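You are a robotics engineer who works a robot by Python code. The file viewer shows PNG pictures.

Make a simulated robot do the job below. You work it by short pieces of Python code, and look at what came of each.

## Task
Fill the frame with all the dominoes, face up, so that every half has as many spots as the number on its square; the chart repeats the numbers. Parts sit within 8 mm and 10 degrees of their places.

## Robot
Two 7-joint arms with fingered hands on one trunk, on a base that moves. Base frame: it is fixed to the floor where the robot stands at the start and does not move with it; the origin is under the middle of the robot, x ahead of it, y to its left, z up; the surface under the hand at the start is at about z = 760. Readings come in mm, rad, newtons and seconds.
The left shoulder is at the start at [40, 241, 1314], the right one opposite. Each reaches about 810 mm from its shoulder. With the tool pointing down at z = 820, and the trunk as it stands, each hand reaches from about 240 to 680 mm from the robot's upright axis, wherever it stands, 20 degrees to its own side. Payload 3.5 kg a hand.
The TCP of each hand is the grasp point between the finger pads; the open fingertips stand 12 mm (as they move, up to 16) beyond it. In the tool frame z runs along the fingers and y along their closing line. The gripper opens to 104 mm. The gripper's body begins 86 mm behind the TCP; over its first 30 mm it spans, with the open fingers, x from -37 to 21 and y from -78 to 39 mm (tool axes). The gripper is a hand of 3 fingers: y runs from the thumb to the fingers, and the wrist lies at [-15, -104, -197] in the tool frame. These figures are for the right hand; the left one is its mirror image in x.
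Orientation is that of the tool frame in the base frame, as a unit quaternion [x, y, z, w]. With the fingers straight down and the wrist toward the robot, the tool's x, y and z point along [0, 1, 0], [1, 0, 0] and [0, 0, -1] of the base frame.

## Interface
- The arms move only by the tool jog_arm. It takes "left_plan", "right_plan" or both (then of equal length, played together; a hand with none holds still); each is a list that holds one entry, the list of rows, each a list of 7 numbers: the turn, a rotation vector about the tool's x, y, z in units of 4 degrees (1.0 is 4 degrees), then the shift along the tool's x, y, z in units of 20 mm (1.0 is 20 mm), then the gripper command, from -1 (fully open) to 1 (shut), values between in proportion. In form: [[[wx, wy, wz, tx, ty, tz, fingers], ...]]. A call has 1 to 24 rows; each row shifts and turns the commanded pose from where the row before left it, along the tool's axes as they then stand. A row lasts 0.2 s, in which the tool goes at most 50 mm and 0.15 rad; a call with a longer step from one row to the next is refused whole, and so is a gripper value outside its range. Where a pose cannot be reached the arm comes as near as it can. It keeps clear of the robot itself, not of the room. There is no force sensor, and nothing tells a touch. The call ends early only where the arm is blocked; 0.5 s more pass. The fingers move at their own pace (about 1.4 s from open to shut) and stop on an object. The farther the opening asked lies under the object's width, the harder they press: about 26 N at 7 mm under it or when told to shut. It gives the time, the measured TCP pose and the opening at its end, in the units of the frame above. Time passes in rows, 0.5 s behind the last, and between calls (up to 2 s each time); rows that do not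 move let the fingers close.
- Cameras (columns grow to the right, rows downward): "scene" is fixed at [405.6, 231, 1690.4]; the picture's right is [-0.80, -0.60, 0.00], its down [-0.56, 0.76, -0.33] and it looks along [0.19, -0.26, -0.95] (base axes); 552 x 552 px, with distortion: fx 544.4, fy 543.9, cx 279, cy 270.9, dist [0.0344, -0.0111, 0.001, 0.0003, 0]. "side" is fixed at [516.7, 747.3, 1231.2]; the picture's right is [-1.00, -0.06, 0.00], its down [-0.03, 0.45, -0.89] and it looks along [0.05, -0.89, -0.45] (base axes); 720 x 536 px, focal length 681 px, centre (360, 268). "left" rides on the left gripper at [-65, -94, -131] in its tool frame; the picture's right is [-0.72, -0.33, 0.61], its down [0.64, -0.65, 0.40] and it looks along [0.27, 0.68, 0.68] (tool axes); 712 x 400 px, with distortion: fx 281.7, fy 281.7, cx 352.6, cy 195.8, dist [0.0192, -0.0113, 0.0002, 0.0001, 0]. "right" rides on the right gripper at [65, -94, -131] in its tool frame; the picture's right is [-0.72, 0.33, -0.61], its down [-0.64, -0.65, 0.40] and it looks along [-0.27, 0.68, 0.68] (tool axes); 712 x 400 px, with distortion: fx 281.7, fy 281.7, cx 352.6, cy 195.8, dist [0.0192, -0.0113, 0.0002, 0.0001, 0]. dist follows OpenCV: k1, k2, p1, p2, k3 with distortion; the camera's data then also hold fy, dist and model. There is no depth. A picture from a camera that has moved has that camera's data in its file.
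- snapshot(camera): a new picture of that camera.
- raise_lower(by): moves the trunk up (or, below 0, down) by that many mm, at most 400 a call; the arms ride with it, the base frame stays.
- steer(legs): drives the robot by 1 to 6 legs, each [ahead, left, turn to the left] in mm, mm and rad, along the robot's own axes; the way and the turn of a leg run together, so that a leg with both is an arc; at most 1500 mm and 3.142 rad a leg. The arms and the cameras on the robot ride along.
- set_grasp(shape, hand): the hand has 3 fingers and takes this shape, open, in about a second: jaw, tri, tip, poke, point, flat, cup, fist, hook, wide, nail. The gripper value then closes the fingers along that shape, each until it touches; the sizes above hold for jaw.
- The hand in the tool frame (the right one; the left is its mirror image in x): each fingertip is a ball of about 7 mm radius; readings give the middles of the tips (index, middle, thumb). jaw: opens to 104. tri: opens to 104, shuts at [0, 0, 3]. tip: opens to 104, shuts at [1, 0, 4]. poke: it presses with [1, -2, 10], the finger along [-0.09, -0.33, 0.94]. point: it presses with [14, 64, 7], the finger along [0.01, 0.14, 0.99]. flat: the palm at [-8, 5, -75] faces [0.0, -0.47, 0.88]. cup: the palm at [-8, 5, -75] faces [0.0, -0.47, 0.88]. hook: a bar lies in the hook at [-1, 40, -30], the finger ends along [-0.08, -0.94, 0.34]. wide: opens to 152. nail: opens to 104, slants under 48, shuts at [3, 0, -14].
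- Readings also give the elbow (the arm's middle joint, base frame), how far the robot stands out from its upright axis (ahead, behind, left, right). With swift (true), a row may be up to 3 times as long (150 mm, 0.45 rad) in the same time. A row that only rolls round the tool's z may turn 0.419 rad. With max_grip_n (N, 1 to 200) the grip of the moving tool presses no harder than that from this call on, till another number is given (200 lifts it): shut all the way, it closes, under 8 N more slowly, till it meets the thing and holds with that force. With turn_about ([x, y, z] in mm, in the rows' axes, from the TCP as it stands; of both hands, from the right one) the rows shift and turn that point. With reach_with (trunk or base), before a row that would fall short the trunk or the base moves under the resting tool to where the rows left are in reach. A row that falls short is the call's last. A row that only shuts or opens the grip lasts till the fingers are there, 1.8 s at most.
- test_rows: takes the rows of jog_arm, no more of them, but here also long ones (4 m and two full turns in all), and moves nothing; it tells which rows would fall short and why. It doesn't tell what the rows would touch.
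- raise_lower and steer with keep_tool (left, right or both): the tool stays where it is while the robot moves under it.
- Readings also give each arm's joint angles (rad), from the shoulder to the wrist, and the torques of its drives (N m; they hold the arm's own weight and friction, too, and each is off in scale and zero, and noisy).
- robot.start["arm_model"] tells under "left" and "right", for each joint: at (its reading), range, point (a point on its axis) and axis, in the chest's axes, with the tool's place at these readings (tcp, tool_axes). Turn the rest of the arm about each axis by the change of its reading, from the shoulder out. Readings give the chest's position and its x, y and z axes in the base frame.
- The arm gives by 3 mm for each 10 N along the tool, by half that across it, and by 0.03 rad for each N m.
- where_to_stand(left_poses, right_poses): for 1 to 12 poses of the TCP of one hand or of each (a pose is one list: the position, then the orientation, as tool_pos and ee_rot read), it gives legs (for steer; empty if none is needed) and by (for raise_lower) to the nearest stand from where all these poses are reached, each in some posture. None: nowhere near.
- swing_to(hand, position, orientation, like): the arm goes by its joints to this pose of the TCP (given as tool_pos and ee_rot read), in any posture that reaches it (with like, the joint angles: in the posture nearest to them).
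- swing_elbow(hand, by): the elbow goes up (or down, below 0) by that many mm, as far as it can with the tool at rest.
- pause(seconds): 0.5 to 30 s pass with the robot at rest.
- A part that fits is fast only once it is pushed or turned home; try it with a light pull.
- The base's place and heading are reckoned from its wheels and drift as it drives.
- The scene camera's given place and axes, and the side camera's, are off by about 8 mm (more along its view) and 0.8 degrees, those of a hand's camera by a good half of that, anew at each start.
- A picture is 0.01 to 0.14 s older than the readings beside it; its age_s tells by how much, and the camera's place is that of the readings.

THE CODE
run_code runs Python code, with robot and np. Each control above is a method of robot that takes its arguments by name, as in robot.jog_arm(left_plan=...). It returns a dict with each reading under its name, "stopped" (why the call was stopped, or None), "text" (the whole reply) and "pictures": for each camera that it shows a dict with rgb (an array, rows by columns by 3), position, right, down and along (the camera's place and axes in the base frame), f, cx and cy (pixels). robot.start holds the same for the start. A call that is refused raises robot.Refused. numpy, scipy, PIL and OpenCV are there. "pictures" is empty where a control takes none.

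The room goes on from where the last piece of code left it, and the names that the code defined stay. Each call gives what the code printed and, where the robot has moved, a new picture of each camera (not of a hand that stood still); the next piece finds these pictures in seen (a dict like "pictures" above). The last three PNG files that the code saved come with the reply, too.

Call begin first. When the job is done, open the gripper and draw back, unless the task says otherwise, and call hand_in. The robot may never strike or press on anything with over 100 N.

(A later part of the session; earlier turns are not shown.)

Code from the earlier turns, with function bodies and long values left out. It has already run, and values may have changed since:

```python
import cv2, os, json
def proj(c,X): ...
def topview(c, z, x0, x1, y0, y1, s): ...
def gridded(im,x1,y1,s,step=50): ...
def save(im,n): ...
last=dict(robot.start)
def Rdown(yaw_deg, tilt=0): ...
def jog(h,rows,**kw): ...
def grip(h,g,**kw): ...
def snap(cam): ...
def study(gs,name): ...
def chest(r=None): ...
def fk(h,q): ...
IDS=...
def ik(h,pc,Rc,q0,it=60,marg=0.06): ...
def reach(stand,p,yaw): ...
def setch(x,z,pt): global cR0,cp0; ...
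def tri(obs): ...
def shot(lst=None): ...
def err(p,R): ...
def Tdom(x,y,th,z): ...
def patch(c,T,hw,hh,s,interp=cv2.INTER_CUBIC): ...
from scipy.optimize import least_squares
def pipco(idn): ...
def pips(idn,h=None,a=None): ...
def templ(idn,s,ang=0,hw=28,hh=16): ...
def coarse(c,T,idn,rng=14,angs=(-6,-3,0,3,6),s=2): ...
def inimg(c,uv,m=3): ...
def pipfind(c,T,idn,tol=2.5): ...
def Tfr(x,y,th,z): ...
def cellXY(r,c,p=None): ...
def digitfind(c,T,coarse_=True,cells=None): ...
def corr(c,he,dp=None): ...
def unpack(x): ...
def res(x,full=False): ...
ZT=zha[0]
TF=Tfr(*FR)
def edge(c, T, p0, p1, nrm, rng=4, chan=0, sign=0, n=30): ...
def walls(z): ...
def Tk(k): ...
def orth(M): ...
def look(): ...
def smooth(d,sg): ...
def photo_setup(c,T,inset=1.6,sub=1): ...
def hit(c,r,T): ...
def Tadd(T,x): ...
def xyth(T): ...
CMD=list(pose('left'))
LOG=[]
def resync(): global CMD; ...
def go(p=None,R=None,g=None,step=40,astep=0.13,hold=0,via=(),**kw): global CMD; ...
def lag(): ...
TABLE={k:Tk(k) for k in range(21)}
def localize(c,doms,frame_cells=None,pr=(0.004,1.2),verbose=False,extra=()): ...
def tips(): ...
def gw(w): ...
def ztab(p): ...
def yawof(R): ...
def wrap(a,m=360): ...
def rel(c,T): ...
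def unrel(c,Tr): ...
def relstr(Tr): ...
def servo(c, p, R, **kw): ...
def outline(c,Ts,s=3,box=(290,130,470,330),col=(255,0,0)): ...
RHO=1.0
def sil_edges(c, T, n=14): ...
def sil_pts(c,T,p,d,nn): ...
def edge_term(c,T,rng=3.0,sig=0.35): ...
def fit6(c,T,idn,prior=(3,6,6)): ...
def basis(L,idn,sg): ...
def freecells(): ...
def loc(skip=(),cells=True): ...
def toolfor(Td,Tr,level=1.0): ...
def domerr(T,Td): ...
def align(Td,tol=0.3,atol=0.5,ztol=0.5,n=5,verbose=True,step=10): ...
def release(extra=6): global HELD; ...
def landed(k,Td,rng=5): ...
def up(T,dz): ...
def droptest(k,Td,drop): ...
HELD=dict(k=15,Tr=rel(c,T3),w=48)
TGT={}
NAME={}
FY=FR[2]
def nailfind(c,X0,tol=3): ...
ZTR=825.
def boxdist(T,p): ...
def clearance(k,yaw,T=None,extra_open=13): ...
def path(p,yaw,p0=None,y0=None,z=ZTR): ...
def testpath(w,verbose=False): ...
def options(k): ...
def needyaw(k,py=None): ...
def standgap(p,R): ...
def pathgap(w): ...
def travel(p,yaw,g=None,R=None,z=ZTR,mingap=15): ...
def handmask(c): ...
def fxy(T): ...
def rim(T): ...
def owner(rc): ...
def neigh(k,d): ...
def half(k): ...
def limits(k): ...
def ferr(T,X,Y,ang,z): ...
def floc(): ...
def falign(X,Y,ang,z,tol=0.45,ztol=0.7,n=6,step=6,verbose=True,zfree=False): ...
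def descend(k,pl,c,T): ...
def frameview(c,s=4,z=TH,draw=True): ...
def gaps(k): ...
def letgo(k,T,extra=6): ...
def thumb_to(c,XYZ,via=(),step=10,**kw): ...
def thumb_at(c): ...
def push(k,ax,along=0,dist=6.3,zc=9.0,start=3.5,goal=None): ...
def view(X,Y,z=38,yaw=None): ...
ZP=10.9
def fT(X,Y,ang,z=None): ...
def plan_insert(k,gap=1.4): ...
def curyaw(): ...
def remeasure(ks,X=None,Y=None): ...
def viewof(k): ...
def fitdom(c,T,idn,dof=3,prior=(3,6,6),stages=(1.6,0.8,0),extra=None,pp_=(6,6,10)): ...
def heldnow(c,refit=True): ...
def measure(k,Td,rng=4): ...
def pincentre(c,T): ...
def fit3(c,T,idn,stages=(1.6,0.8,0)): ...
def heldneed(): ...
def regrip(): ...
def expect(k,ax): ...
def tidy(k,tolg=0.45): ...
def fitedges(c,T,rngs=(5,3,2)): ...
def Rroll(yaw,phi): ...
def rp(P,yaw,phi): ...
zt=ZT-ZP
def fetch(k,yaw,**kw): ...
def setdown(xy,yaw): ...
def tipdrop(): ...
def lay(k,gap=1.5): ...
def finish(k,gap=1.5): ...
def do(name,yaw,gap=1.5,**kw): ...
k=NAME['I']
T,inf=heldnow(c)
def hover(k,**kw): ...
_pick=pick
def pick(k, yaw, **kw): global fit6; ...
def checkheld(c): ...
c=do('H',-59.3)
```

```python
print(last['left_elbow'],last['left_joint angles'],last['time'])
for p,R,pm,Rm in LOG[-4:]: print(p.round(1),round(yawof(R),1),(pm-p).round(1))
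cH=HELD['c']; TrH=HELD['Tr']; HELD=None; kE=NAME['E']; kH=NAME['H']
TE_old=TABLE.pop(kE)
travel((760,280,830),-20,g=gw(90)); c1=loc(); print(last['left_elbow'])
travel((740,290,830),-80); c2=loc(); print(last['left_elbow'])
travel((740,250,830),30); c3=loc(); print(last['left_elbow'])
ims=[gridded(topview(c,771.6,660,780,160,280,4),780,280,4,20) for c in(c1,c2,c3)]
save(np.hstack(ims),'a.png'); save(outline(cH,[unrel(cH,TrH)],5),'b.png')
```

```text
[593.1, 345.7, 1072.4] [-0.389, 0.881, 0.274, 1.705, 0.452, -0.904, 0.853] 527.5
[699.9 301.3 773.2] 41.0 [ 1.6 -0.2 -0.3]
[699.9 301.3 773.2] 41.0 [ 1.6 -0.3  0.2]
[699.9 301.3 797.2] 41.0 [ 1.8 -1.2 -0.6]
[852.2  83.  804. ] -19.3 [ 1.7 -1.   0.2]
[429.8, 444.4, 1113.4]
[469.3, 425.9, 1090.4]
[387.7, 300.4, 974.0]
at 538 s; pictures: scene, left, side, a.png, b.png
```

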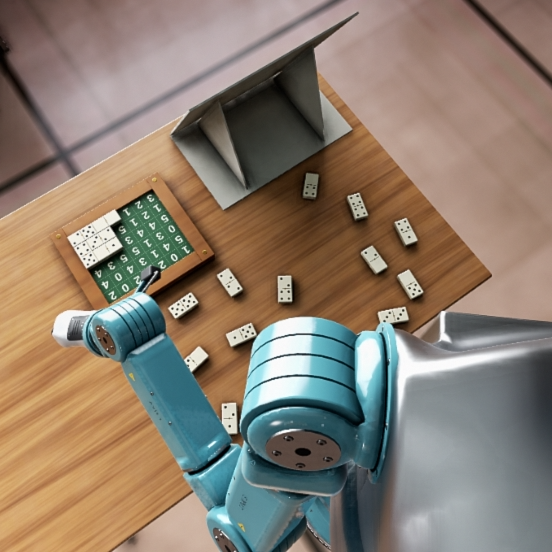

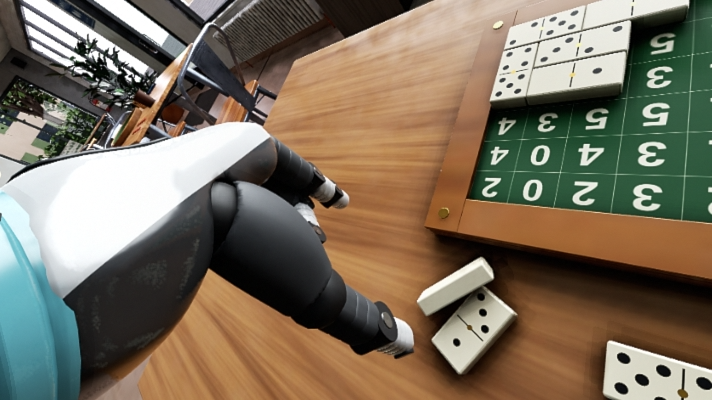

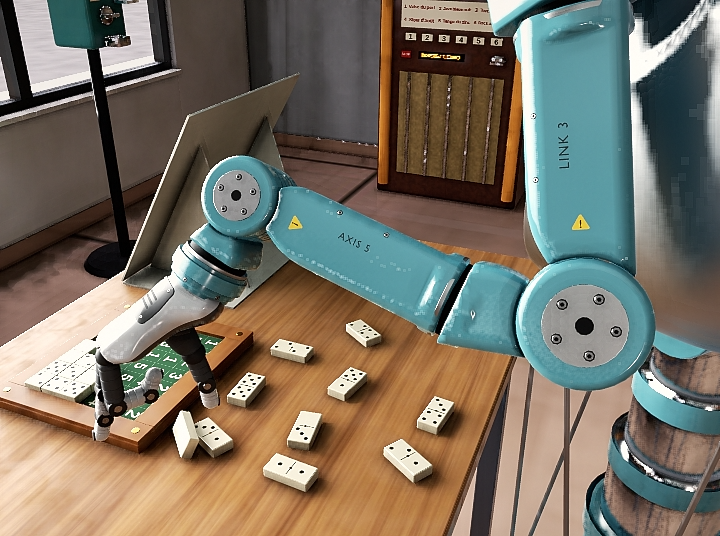

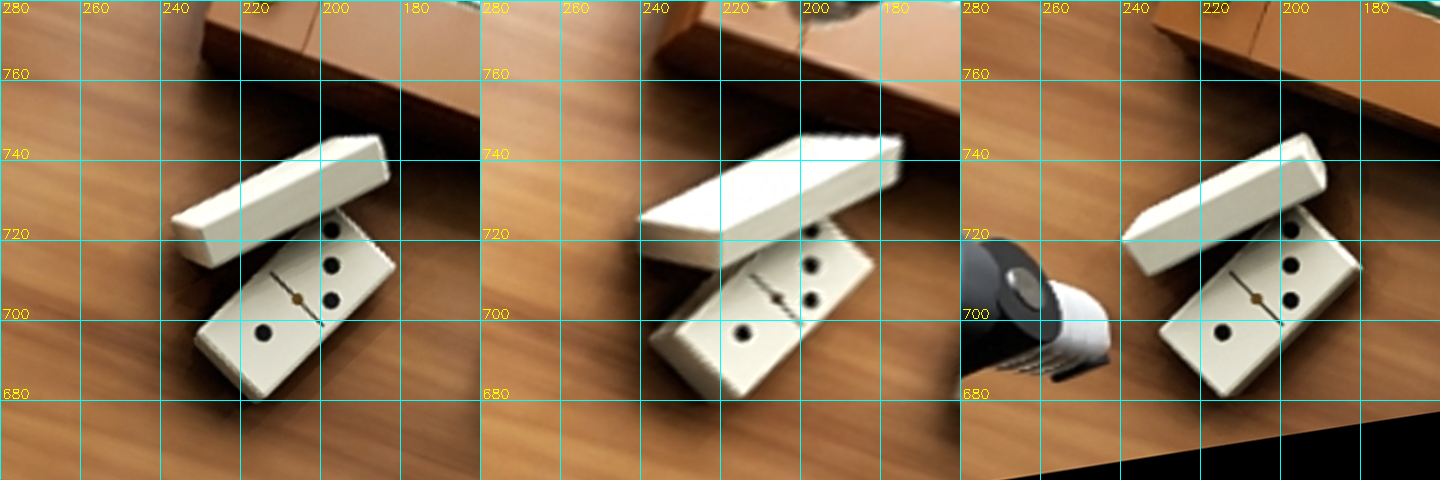

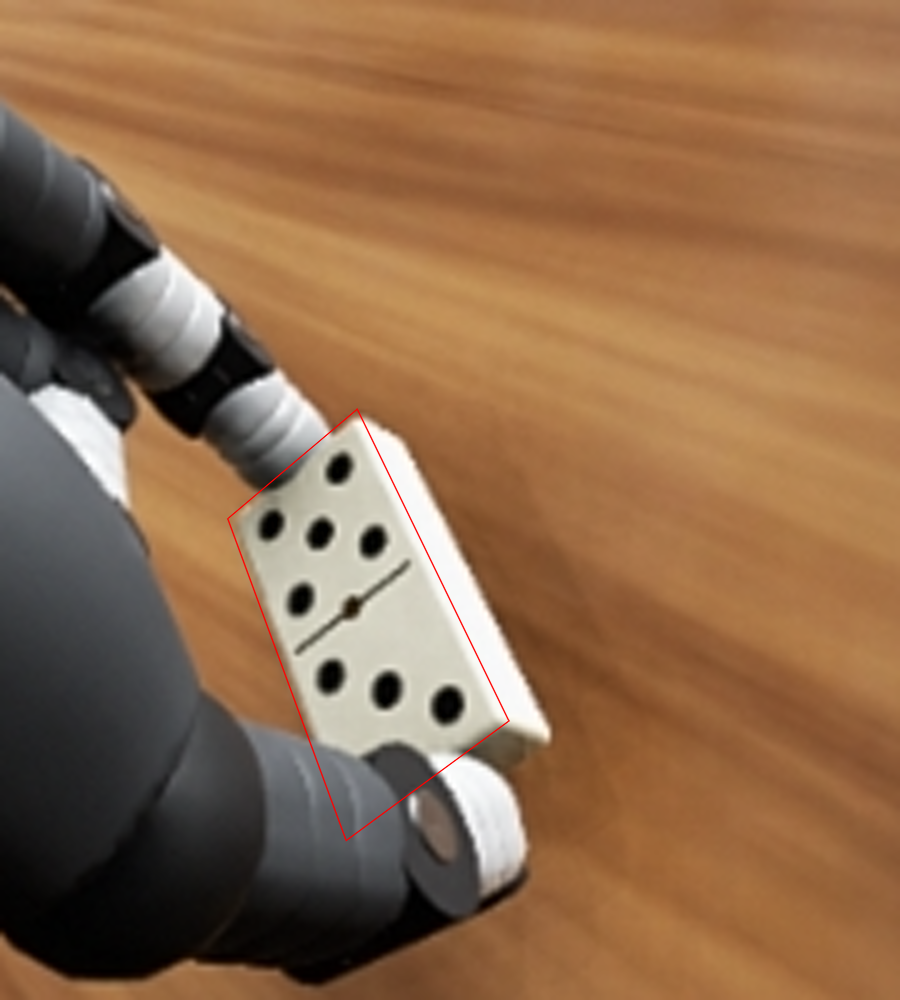

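```python
def sil_all(c,T):
    hs=np.array([24,12,5.25]); ctr=np.array([0,0,-5.25]); o=T[1].T@(c['position']-T[0])-ctr; out=[]
    for a in range(3):
        b,d=[i for i in range(3) if i!=a]
        for sb in(-1,1):
            for sd in(-1,1):
                if (sb*o[b]>hs[b]-RHO)!=(sd*o[d]>hs[d]-RHO):
                    for t in np.linspace(-hs[a]+2.2,hs[a]-2.2,max(3,int(hs[a]*0.8))):
                        p=np.zeros(3); p[a]=t; p[b]=sb*(hs[b]-RHO); p[d]=sd*(hs[d]-RHO); dd=np.zeros(3); dd[a]=1; nn=np.zeros(3); nn[b]=sb; nn[d]=sd
                        out.append((p+ctr,dd,nn))
    return [np.array(a) for a in zip(*out)]
def fitbox(cs,T,rngs=(9,6,4,3,2)):
    global sil_edges
    se=sil_edges; sil_edges=sil_all
    try:
        for rng in rngs:
            fs=[edge_term(c,T,rng,sig=max(0.35,rng/4)) for c in cs]
            S=least_squares(lambda x:np.r_[np.concatenate([f(Tadd(T,x)) for f in fs]),x/10],np.zeros(6)); T=Tadd(T,S.x)
        return T,[round(float(np.median(abs(f(T,True)[0]))),2) for f in fs]
    finally: sil_edges=se
def wire(c,T,s=5,r=55):
    u,v=proj(c,T[0]).astype(int); x0,y0=max(0,u-r),min(max(0,v-r),400-2*r); im=cv2.resize(c['rgb'][y0:y0+2*r,x0:x0+2*r],None,fx=s,fy=s,interpolation=cv2.INTER_CUBIC)
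    cor=np.array([[x,y,z] for x in(-24,24) for y in(-12,12) for z in(0,-10.5)],float); uv=(proj(c,T[0]+cor@T[1].T)-[x0,y0]+.5)*s-.5
    for i in range(8):
        for j in range(i):
            if (cor[i]!=cor[j]).sum()==1: cv2.line(im,tuple(uv[i].astype(int)),tuple(uv[j].astype(int)),(255,0,0),1,cv2.LINE_AA)
    return im
best=None
for al in(55,65,75):
    hd=np.radians(-64); u=np.array([np.cos(hd),np.sin(hd),0]); m=np.array([-u[1],u[0],0]); a=np.radians(al)
    n=m*np.sin(a)+np.array([0,0,np.cos(a)]); v=np.cross(n,u); ctr=np.array([729,214,zt+12*np.sin(a)+5.3*np.cos(a)])
    T,e=fitbox([c1,c2,c3],(ctr+5.25*n,np.c_[u,v,n])); print(al,T[0]-5.25*T[1][:,2],T[1][:,0],T[1][:,2],e)
    if best is None or sum(e)<best[0]: best=(sum(e),T)
TB=best[1]; save(np.hstack([wire(c,TB) for c in(c1,c2,c3)]),'a.png')
T1,inf=fitdom(c3,TE_old,IDS[kE]); print(xyth(T1),xyth(TE_old),inf['q']); TE_new=T1
```

```text
55 [729.099 211.787 773.77 ] [ 0.446 -0.895 -0.001] [0.787 0.391 0.476] [0.15, 0.07, 0.14]
65 [729.099 211.787 773.769] [ 0.446 -0.895 -0.001] [0.787 0.391 0.477] [0.15, 0.07, 0.14]
75 [727.572 209.911 777.724] [ 0.457 -0.885 -0.089] [0.887 0.445 0.125] [1.06, 0.94, 0.6]
[705.212 205.781 134.567] [705.773 205.983 135.865] 0.04008614446742983
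at 538 s; pictures: a.png
```

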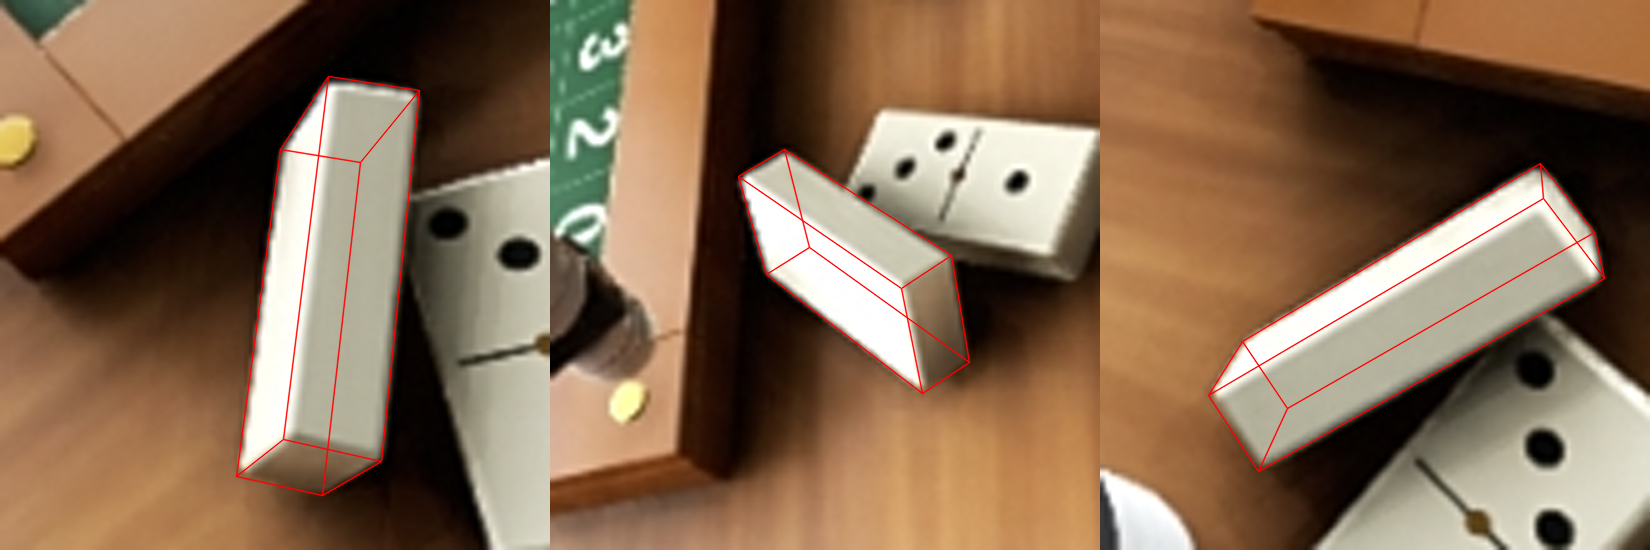

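```python
ctr=TB[0]-5.25*TB[1][:,2]; vup=TB[1][:,1]*np.sign(TB[1][2,1]); P0=ctr+6.5*vup; yw=-63.5
for s_ in(36,-36): q=P0+s_*np.array([np.cos(np.radians(yw)),np.sin(np.radians(yw)),0]); print(TF[1].T@(q-TF[0]))
travel(rp(P0+[0,0,45],yw,0)[0],yw,g=gw(57)); go(*rp(P0+[0,0,22],yw,8),step=12,hold=1); c=loc()
servo(c,*rp(P0+[0,0,8],yw,8),step=7,hold=1); c=loc(); print(c['tp']-rp(P0+[0,0,8],yw,8)[0],c['n'])
servo(c,*rp(P0,yw,8),step=4,hold=1); c=loc(); print(c['tp']-rp(P0,yw,8)[0],c['n']); ims=[wire(c,TB)]
grip('left',1,max_grip_n=8); go(hold=1); c=loc(); ims.append(wire(c,TB)); Tr=rel(c,TB); print(last['left_gripper_width'],tips()[[0,2]].ravel())
go(CMD[0]+[0,0,22],step=5,hold=1); c=loc(); ims.append(wire(c,unrel(c,Tr))); print(last['left_gripper_width'],tips()[[0,2]].ravel())
save(np.hstack(ims),'a.png')
```

```text
[ -53.476 -108.703    6.887]
[-103.364 -160.617    6.887]
[ 0.485 -0.11  -0.159] 28
[-0.135 -0.68   0.233] 27
42.1 [ -0.1  26.5   3.9  -0.3 -30.9   3. ]
42.1 [ -0.1  26.5   3.9  -0.3 -30.9   3. ]
at 548 s; pictures: scene, left, side, a.png
```

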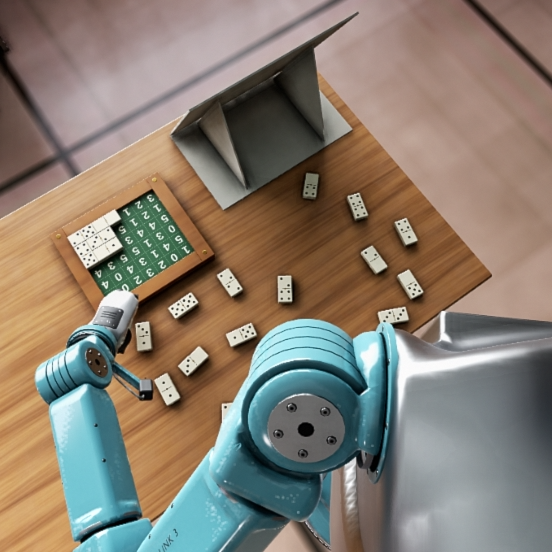

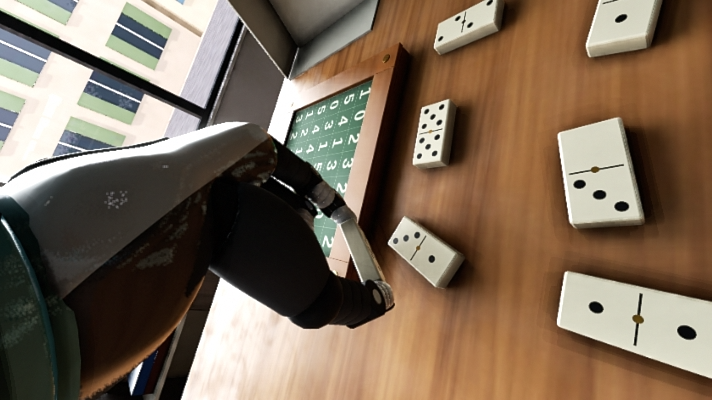

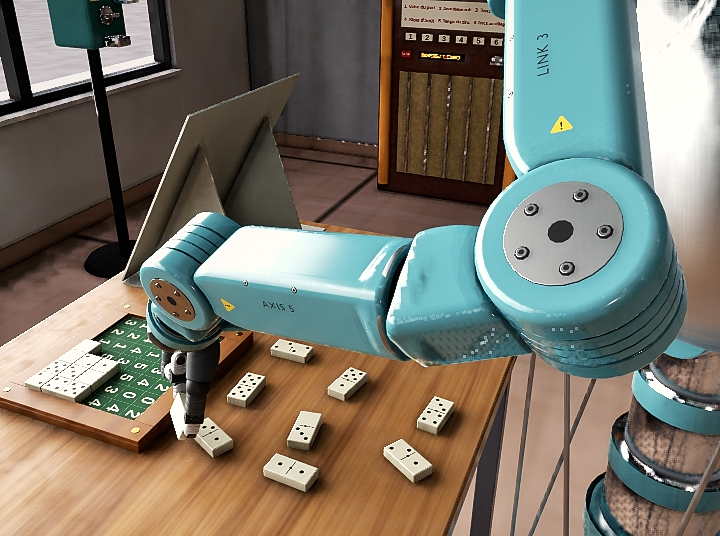

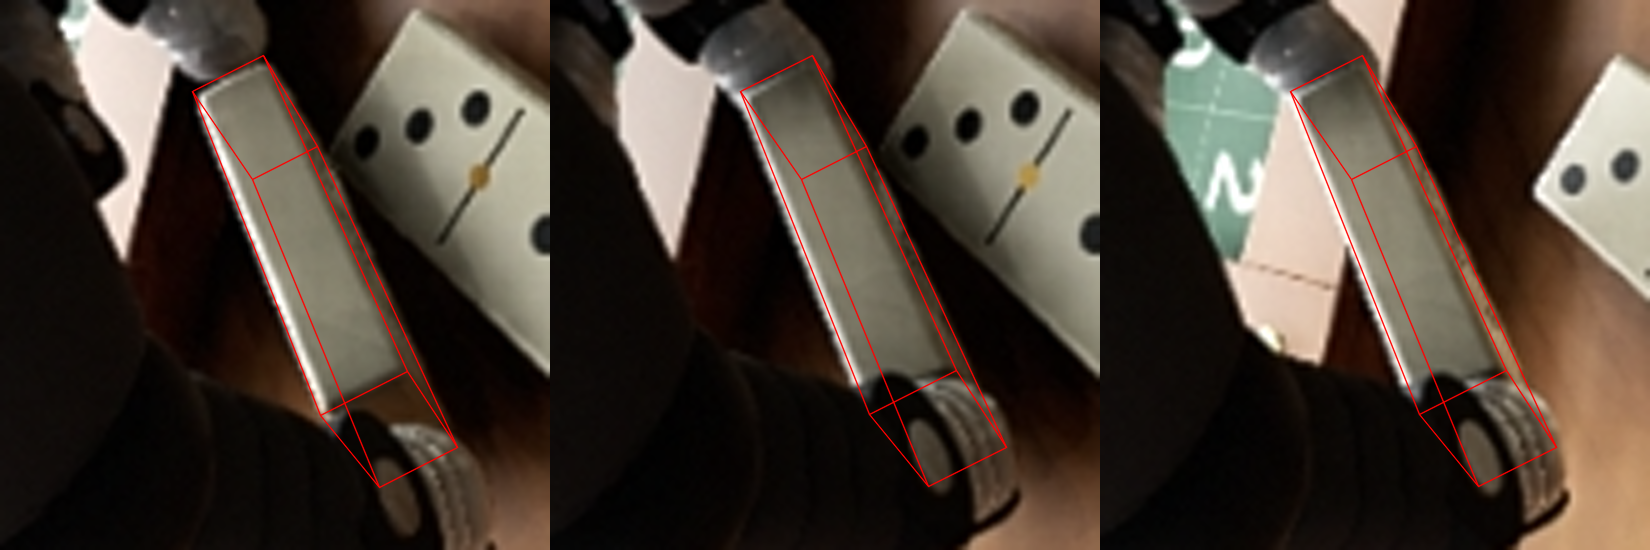

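```python
k=kH; TABLE[kE]=TE_new
go(*rp((690,305,800),-20,-20.4),via=[rp((720,260,805),-50,-5)+(15,)],step=15,astep=0.07,hold=1); c=loc(); T,e=fitbox([c],unrel(c,Tr),(3,2)); T=unrel(c,Tr); ims=[wire(c,T)]; print(T[1][:,2],last['left_gripper_width'])
Tf=fitbox([c],T,(3,2))[0]; print(Tf[1][:,2],Tf[0]-T[0])
assert last['left_gripper_width']>38
go(CMD[0]-[0,0,T[0][2]-(zt+12+4)],step=6,hold=1); c=loc(); T=unrel(c,Tr)
go(CMD[0]-[0,0,T[0][2]-(zt+12+0.1)],step=2,hold=1); c=loc(); T=unrel(c,Tr); print(T[0][2]-zt); ims.append(wire(c,T))
grip('left',gw(64)); go(hold=1); go(CMD[0]+[0,0,35],step=8,hold=1); TS=T
nb=TS[1][:,2].copy(); nb[2]=0; nb/=np.linalg.norm(nb); Pf=TS[0]-10.6*nb; Pf[2]=zt+12; P0=Pf+3.6*nb
go(*rp(P0+[0,0,38],-20,40),via=[rp(P0+[0,0,42],-20,0)],astep=0.1,hold=1); c=loc()
best=None
for sg in(1,-1):
    n=-nb; v=np.array([0,0,sg*1.]); Tt=(Pf,np.c_[np.cross(v,n),v,n]); T1,inf=fitdom(c,Tt,IDS[k],stages=(2.5,1.6,0.8,0)); print(inf['q'],inf['cov'],T1[0]-Pf)
    if best is None or inf['q']<best[0]: best=(inf['q'],T1)
TP=best[1]; ims.append(wire(c,TP)); save(np.hstack(ims),'a.png')
```

```text
[ 0.346  0.938 -0.004] 42.1
[ 0.325  0.946 -0.023] [ 1.171 -0.484  3.507]
12.351026095764723
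0.03599244877544328 0.9569032529152005 [-0.058  0.022 -0.25 ]
0.14819441855666782 0.9281702233841929 [-0.057  0.021 -0.255]
at 559 s; pictures: scene, left, side, a.png
```

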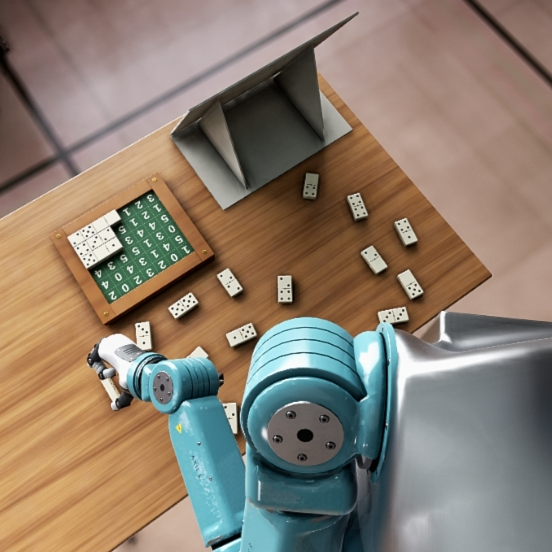

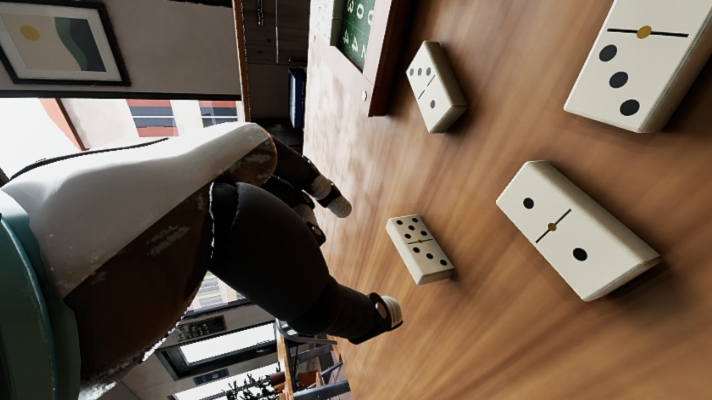

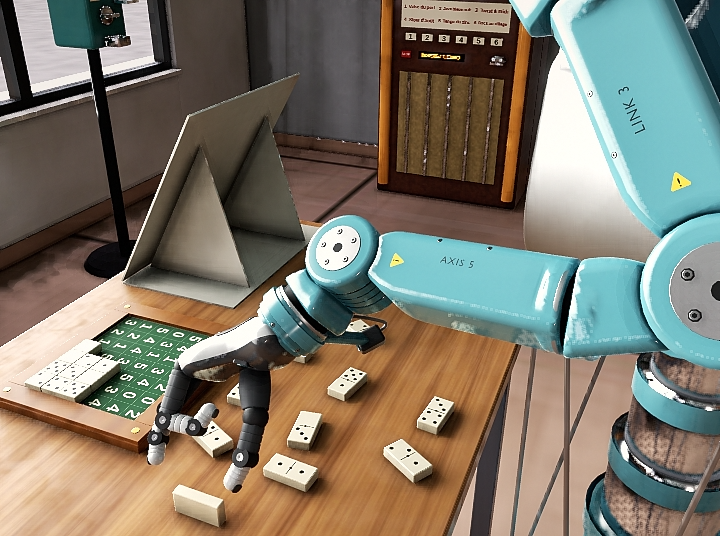

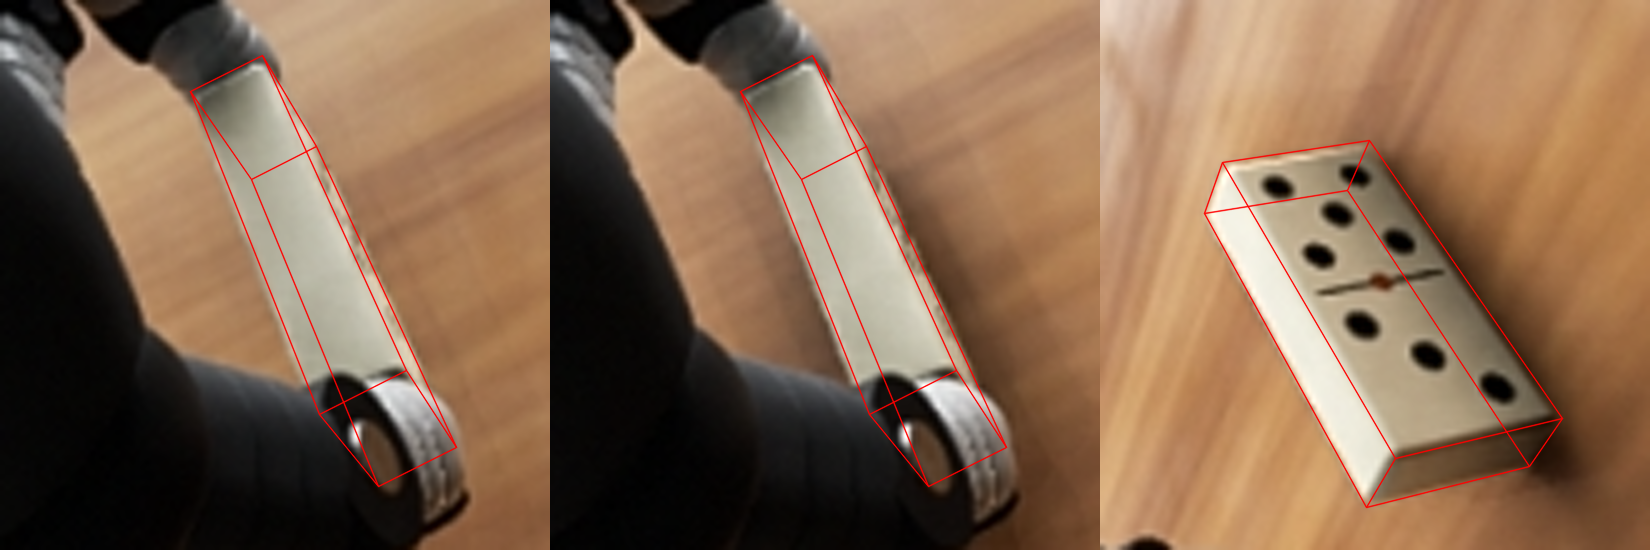

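```python
P0=TP[0]+3.6*nb
servo(c,*rp(P0+[0,0,4],-20,40),step=8,hold=1); c=loc(); servo(c,*rp(P0,-20,40),hold=1); c=loc(); print(c['tp']-rp(P0,-20,40)[0])
grip('left',1,max_grip_n=8); go(hold=1); c=loc(); T1,inf=fitdom(c,TP,IDS[k]); Tr=rel(c,T1); print(last['left_gripper_width'],inf['q'])
go(CMD[0]+[0,0,14],step=5,hold=1)
go(*rp((690,312,787),-20,-50),via=[rp((690,310,789),-20,0)],astep=0.07,hold=1); c=loc(); T,inf=fit6(c,unrel(c,Tr),IDS[k],prior=(1,5,5)); print(T[0],T[1][:,2],inf['q'],last['left_gripper_width'])
assert inf['q']<0.07 and T[1][2,2]>0.99
go(CMD[0]-[0,0,T[0][2]-(ZT+1.3)],step=4,hold=1); c=loc(); T=unrel(c,Tr); print(T[0]); grip('left',gw(62)); go(hold=1)
go(CMD[0]+[0,0,35],step=8); go((690,305,815),Rdown(-20),astep=0.1,hold=1)
c,T1,inf=landed(k,Tdom(*xyth(T),ZT+0.1),5); TABLE[k]=T1; print(xyth(T1),inf['q'],needyaw(k),c['n'])
c=fetch(k,needyaw(k))
def probe(tag=''):
    c=loc(); T,inf=fit6(c,unrel(c,HELD['Tr']),IDS[HELD['k']],prior=(1,5,5)); print(tag,round(last['time'],1),domerr(rel(c,T),HELD['Tr']).round(1),'q',round(inf['q'],3),'w',last['left_gripper_width'],tips()[[0,2]].ravel(),last['left_elbow']); return inf['q']<0.1
go(CMD[0]-[0,0,17],step=6,hold=1); z=CMD[0][2]; probe()
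for i in range(3):
    go((690,360,z),Rdown(40,1),hold=1)
    if not probe('a'): break
    go((730,300,z),Rdown(-70,1),hold=1)
    if not probe('b'): break
```

```text
[-0.115 -0.17   0.225]
43.7 0.05802242616302182
[690.424 309.436 792.743] [-0.005  0.006  1.   ] 0.040713865746738305 43.6
[691.934 310.354 771.513]
[690.786 308.594 -19.555] 0.030879293145046737 -19.554811089500333 24
pick 7 e [-0.4 -0.1 -0.6] w 40.7 | on table pos [ 0.88 -2.71  1.42] yaw -89.4 tilt 0.1,-1.1 | lifted pos [ 0.88 -2.68  1.46] yaw -89.4 tilt 0.1,-1.2 q 0.054 0.24
 585.0 [-0.6 -0.   0.5 -0.  -0.8 -2.4] q 0.047 w 43.6 [ -0.4  25.8   4.6   1.7 -32.4   3.2] [348.0, 421.1, 1089.8]
a 587.0 [-0.2 -0.1 -1.5 -0.1 -0.  -0.3] q 0.046 w 44.0 [  0.1  26.8   4.2  -0.2 -31.6   3.4] [328.6, 340.1, 1015.1]
b 590.5 [-0.7 -0.5 -1.1  0.3  0.9 -0.1] q 0.049 w 44.0 [  0.1  26.8   4.2  -0.2 -31.6   3.4] [455.2, 431.7, 1094.4]
a 594.0 [-0.5 -0.5 -1.5  0.3  1.  -0.1] q 0.048 w 43.8 [  0.1  26.8   4.2  -0.2 -31.6   3.4] [322.3, 335.3, 1011.2]
b 597.4 [-0.2 -0.  -2.3  0.7  0.7 -1.1] q 0.055 w 43.0 [  0.1  26.8   4.2   1.7 -30.7   3.4] [455.5, 434.4, 1094.1]
a 600.8 [-0.2 -0.3 -2.2  0.4  1.8 -0.8] q 0.046 w 43.1 [  0.1  26.8   4.2   1.7 -30.7   3.4] [324.6, 337.1, 1012.2]
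b 604.4 [ 1.6  0.6 -4.1 -0.   7.2  2.4] q 0.093 w 37.0 [  0.4  22.9   3.2  -0.9 -29.    2.7] [458.6, 430.9, 1095.6]
at 604 s; pictures: scene, left, side
```

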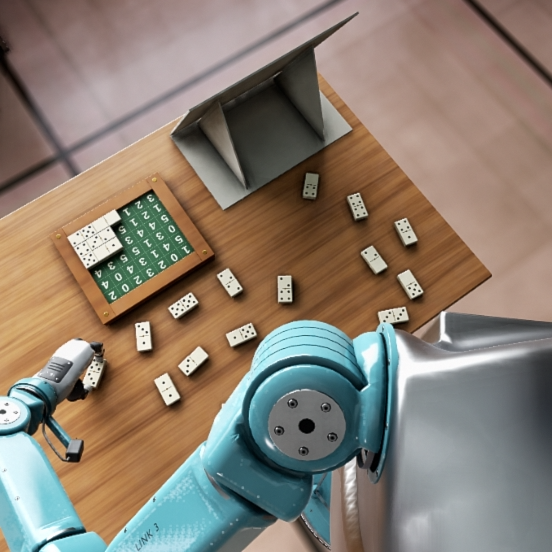

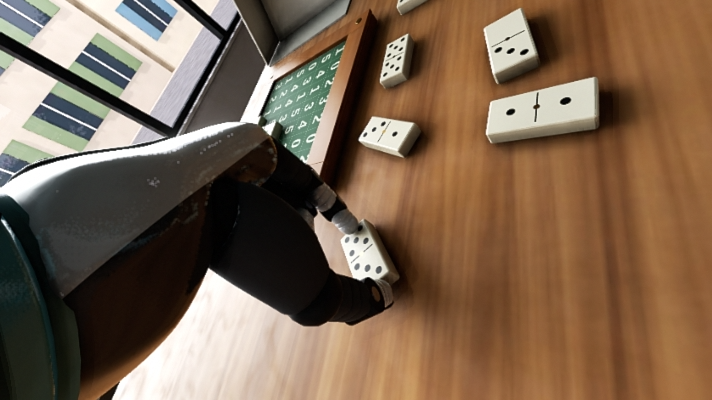

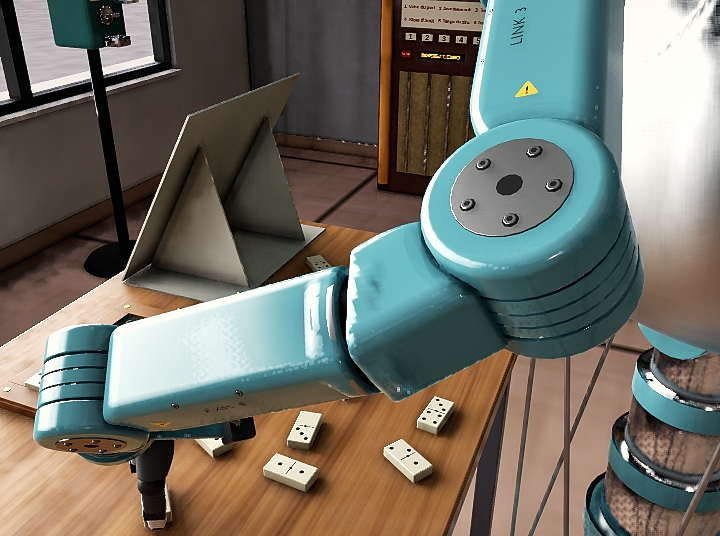

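```python
def putback(dz):
    c=loc(); k=HELD['k']; T=unrel(c,HELD['Tr']); go(CMD[0]-[0,0,dz],step=3,hold=1); release(14); go(CMD[0]+[0,0,22],step=8,hold=1)
    c,T1,inf=landed(k,Tdom(*xyth(T),ZT+0.1),8); TABLE[k]=T1; print('back',xyth(T1),round(inf['q'],3))
putback(3)
def shake(n=3,step=40,astep=0.13):
    go(CMD[0]-[0,0,17],step=6,hold=1); z=CMD[0][2]; probe()
    for i in range(n):
        go((690,360,z),Rdown(40,1),hold=1,step=step,astep=astep)
        if not probe('a'): break
        go((730,305,z),Rdown(-70,1),hold=1,step=step,astep=astep)
        if not probe('b'): break
c=fetch(k,needyaw(k),force=12); shake(4)
```

```text
back [732.539 297.505 -67.43 ] 0.028
pick 7 e [-0.4 -0.2  0.1] w 42.8 | on table pos [ 0.67 -1.43  2.17] yaw -90.0 tilt -0.2,-1.0 | lifted pos [ 0.62 -1.51  2.06] yaw -90.0 tilt -0.0,-1.0 q 0.043 0.08
 616.5 [-0.3 -0.2  0.4 -0.   0.2  0.1] q 0.044 w 42.8 [  0.   26.9   3.7  -0.6 -31.3   2.6] [442.9, 412.3, 1065.9]
a 620.2 [-0.9  0.1  0.1 -0.1 -0.3 -0.9] q 0.044 w 42.1 [ -0.2  25.9   3.9   0.6 -31.1   2.9] [321.2, 320.8, 1001.0]
b 623.7 [-0.8  0.   0.1  0.4 -0.  -0.8] q 0.039 w 41.8 [ -0.2  25.9   3.9   0.  -31.6   3.2] [451.4, 429.8, 1090.2]
a 627.4 [-1.2 -0.5  0.1 -0.2 -0.3 -0.1] q 0.053 w 41.0 [ -0.2  25.9   3.9   0.  -31.6   3.2] [321.1, 328.0, 1005.0]
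b 630.9 [-1.  -0.2 -0.1  0.5  0.1 -0.8] q 0.038 w 41.5 [ -0.2  25.9   3.9   0.7 -31.3   2.7] [451.3, 427.8, 1086.2]
a 634.3 [-1.  -0.6  0.  -0.2  0.1 -0.2] q 0.048 w 41.7 [ -0.2  25.9   3.9   0.1 -31.2   3.1] [322.1, 332.4, 1010.3]
b 637.8 [-1.2 -0.7  0.   0.1  0.5 -0.1] q 0.042 w 41.7 [ -0.2  25.9   3.9   0.1 -31.2   3.1] [450.9, 428.7, 1088.4]
a 641.2 [-1.1 -0.3 -0.4  0.2 -0.2 -1.1] q 0.051 w 40.9 [ -0.2  25.9   3.9   1.  -31.4   3. ] [322.0, 329.6, 1008.6]
b 644.8 [-1.3 -0.9 -0.1  0.3  0.4 -0.2] q 0.043 w 41.3 [ -0.2  25.9   3.9   0.3 -30.8   3.1] [451.1, 428.7, 1088.4]
at 645 s; pictures: scene, left, side
```

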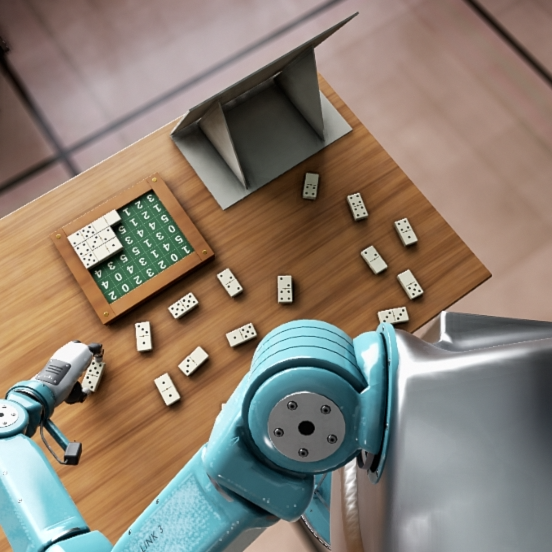

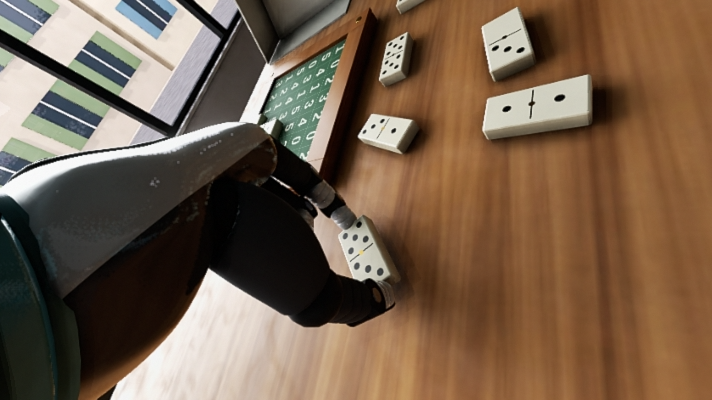

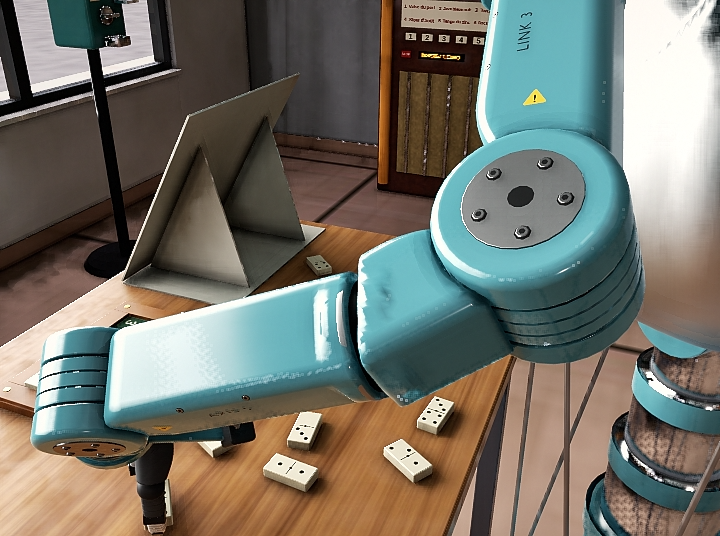

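```python
putback(6); y=wrap(xyth(TABLE[k])[2]+90+60)-60; print(y)
c=fetch(k,y,force=12); shake(3)
```

```text
back [729.166 303.93  -69.743] 0.03
20.257418907922784
pick 7 e [ 0.7  0.6 -0.1] w 22.3 | on table pos [0.18 0.81 2.19] yaw 178.6 tilt 0.3,-1.9 | lifted pos [-0.04  0.44  1.68] yaw 178.6 tilt 0.5,-2.2 q 0.065 0.36
 659.1 [ 0.8 -0.3  0.2 -0.1 -0.8  2.7] q 0.063 w 22.3 [ -1.5  16.8   3.8  -2.2 -15.8   3. ] [369.5, 382.0, 1033.7]
a 660.1 [ 0.6 -0.3  0.3  0.2 -0.7  1.6] q 0.052 w 22.0 [ -1.5  16.8   3.8  -0.3 -16.    3.1] [337.1, 377.6, 1039.2]
b 663.5 [ 0.5 -0.3 -0.1 -0.5 -0.7  1.8] q 0.091 w 22.0 [ -1.5  16.8   3.8  -0.3 -16.    3.1] [453.8, 431.6, 1092.1]
a 666.9 [ 0.7 -0.4  0.   0.  -0.6  1.6] q 0.05 w 21.9 [ -1.5  16.8   3.8  -0.3 -16.    3.1] [324.9, 328.4, 1006.5]
b 670.3 [ 0.3 -0.8 -0.  -0.1 -0.3  1. ] q 0.092 w 22.1 [  0.2  16.7   2.8   0.2 -15.6   3.2] [451.8, 427.0, 1088.0]
a 673.9 [ 0.4 -0.9  0.   0.3 -0.1  0.8] q 0.051 w 22.1 [  0.2  16.7   2.8   0.2 -15.6   3.2] [321.1, 329.3, 1009.1]
b 677.5 [ 0.6 -0.7 -0.5 -0.1 -0.4  2.2] q 0.092 w 21.6 [  0.2  16.7   2.8  -0.9 -16.3   2.9] [452.9, 426.8, 1089.7]
at 677 s; pictures: scene, left, side
```

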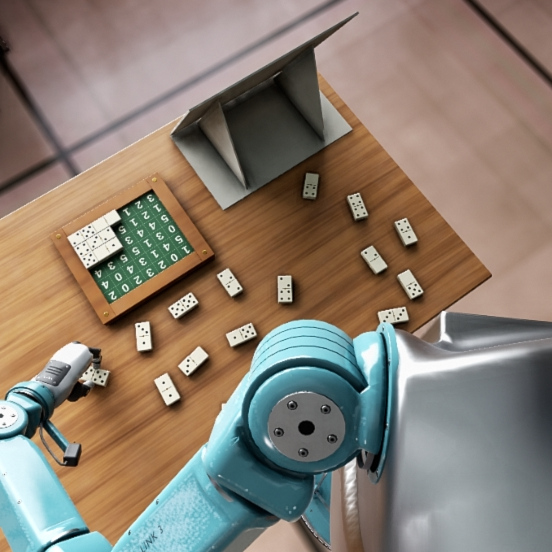

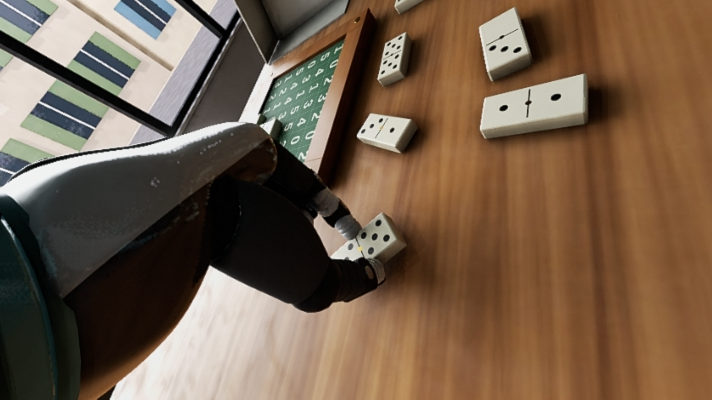

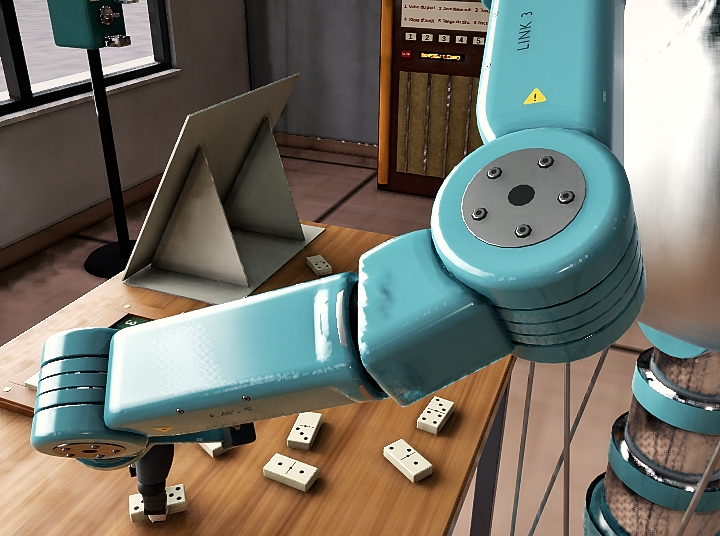

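```python
ZTR=810.
def path(p,yaw,p0=None,y0=None,z=None):
    z=ZTR
    p0=CMD[0] if p0 is None else p0; y0=wrap(yawof(CMD[1])+60)-60 if y0 is None else y0
    a=np.r_[p0[:2],max(z,p0[2])]; b=np.r_[p[:2],max(z,p[2])]; n=max(1,int(np.ceil(abs(yaw-y0)/60)))
    w=[(a,Rdown(y0),20),(a,Rdown(y0),20)] if a[2]>p0[2]+1 else []
    w+=[(a+(b-a)*i/n,Rdown(y0+(yaw-y0)*i/n),32 if HELD else 40) for i in range(1,n+1)]
    if b[2]>p[2]+0.5: w+=[(b,Rdown(yaw),20),(np.array(p,float),Rdown(yaw),20)]
    return w
def fetch(k,yaw,**kw):
    T=TABLE[k]; w=48 if abs(wrap(yaw-xyth(T)[2],180))<45 else 24
    assert clearance(k,yaw)>4, 'neighbour too near'
    travel(np.r_[T[0][:2],T[0][2]+20],yaw,g=gw(w+13)); kw.setdefault('force',12); kw.setdefault('clear',1.2)
    return pick(k,yaw,**kw)
go(CMD[0]+[0,0,15],step=8,hold=1); c=loc(); T,inf=fit6(c,unrel(c,HELD['Tr']),IDS[k],prior=(0.3,2,2)); HELD['Tr']=rel(c,T); print(heldneed())
regrip(); c=finish(k)
```

```text
89.15644330133966
set down 7 [700.3 301.  -83.8] q 0.031 n 13
pick 7 e [-0.3 -0.4 -0.2] w 43.6 | on table pos [ 0.56 -0.6   1.69] yaw -89.3 tilt 0.2,-1.0 | lifted pos [ 0.82 -0.8   1.5 ] yaw -90.2 tilt -0.1,-0.8 q 0.036 0.05
H {'X0': -2.47, 'Y0': 26.44, 'gx': 1.5, 'gy': 1.5, 'sx': 99.0, 'sy': 99.0, 'ztop': 19.96, 'ang': 90.0, 'under': 10.9}
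   in hand [-0.2 -0.1 -0.2] [-0.8 -0.5  0.7 -0.4  0.4 -0.1] frame offset [-0.3 -0.3  0. ]
    [ 0.93  0.52  6.45 -0.23 -0.31 -0.18] 18 0.13
    [ 0.38 -0.16  0.26  0.23 -0.03  0.27] 18 0.11
   down [ 0.2  -0.47  0.55  0.24 -0.02  0.24] shift in hand [ 0.01 -0.04 -0.  ]
  landed H {'left': 1.65, 'far': 3.08, 'ang': 0.13, 'X': -0.8, 'Y': 23.4} q 0.03 cov 0.97 6dof dz,tilt [-0.1 -0.  -0.1] n 28 0.08
  push H X start err [ 0.2  0.9 -0.2] end err [ 1.4  1.5 -0.2]
  push H Y start err [ 0.8 -0.3  0.6] end err [-1.  -0.7  0.5]
   {'H': (-0.38, 0.53, -0.05, -2.8, 25.9), 'B': (0.01, -0.1, 0.21, -14.7, 62.4)} n 24 0.11 [-0.9 -0.6 -1.5]
at 713 s; pictures: scene, left, side, a.png
```

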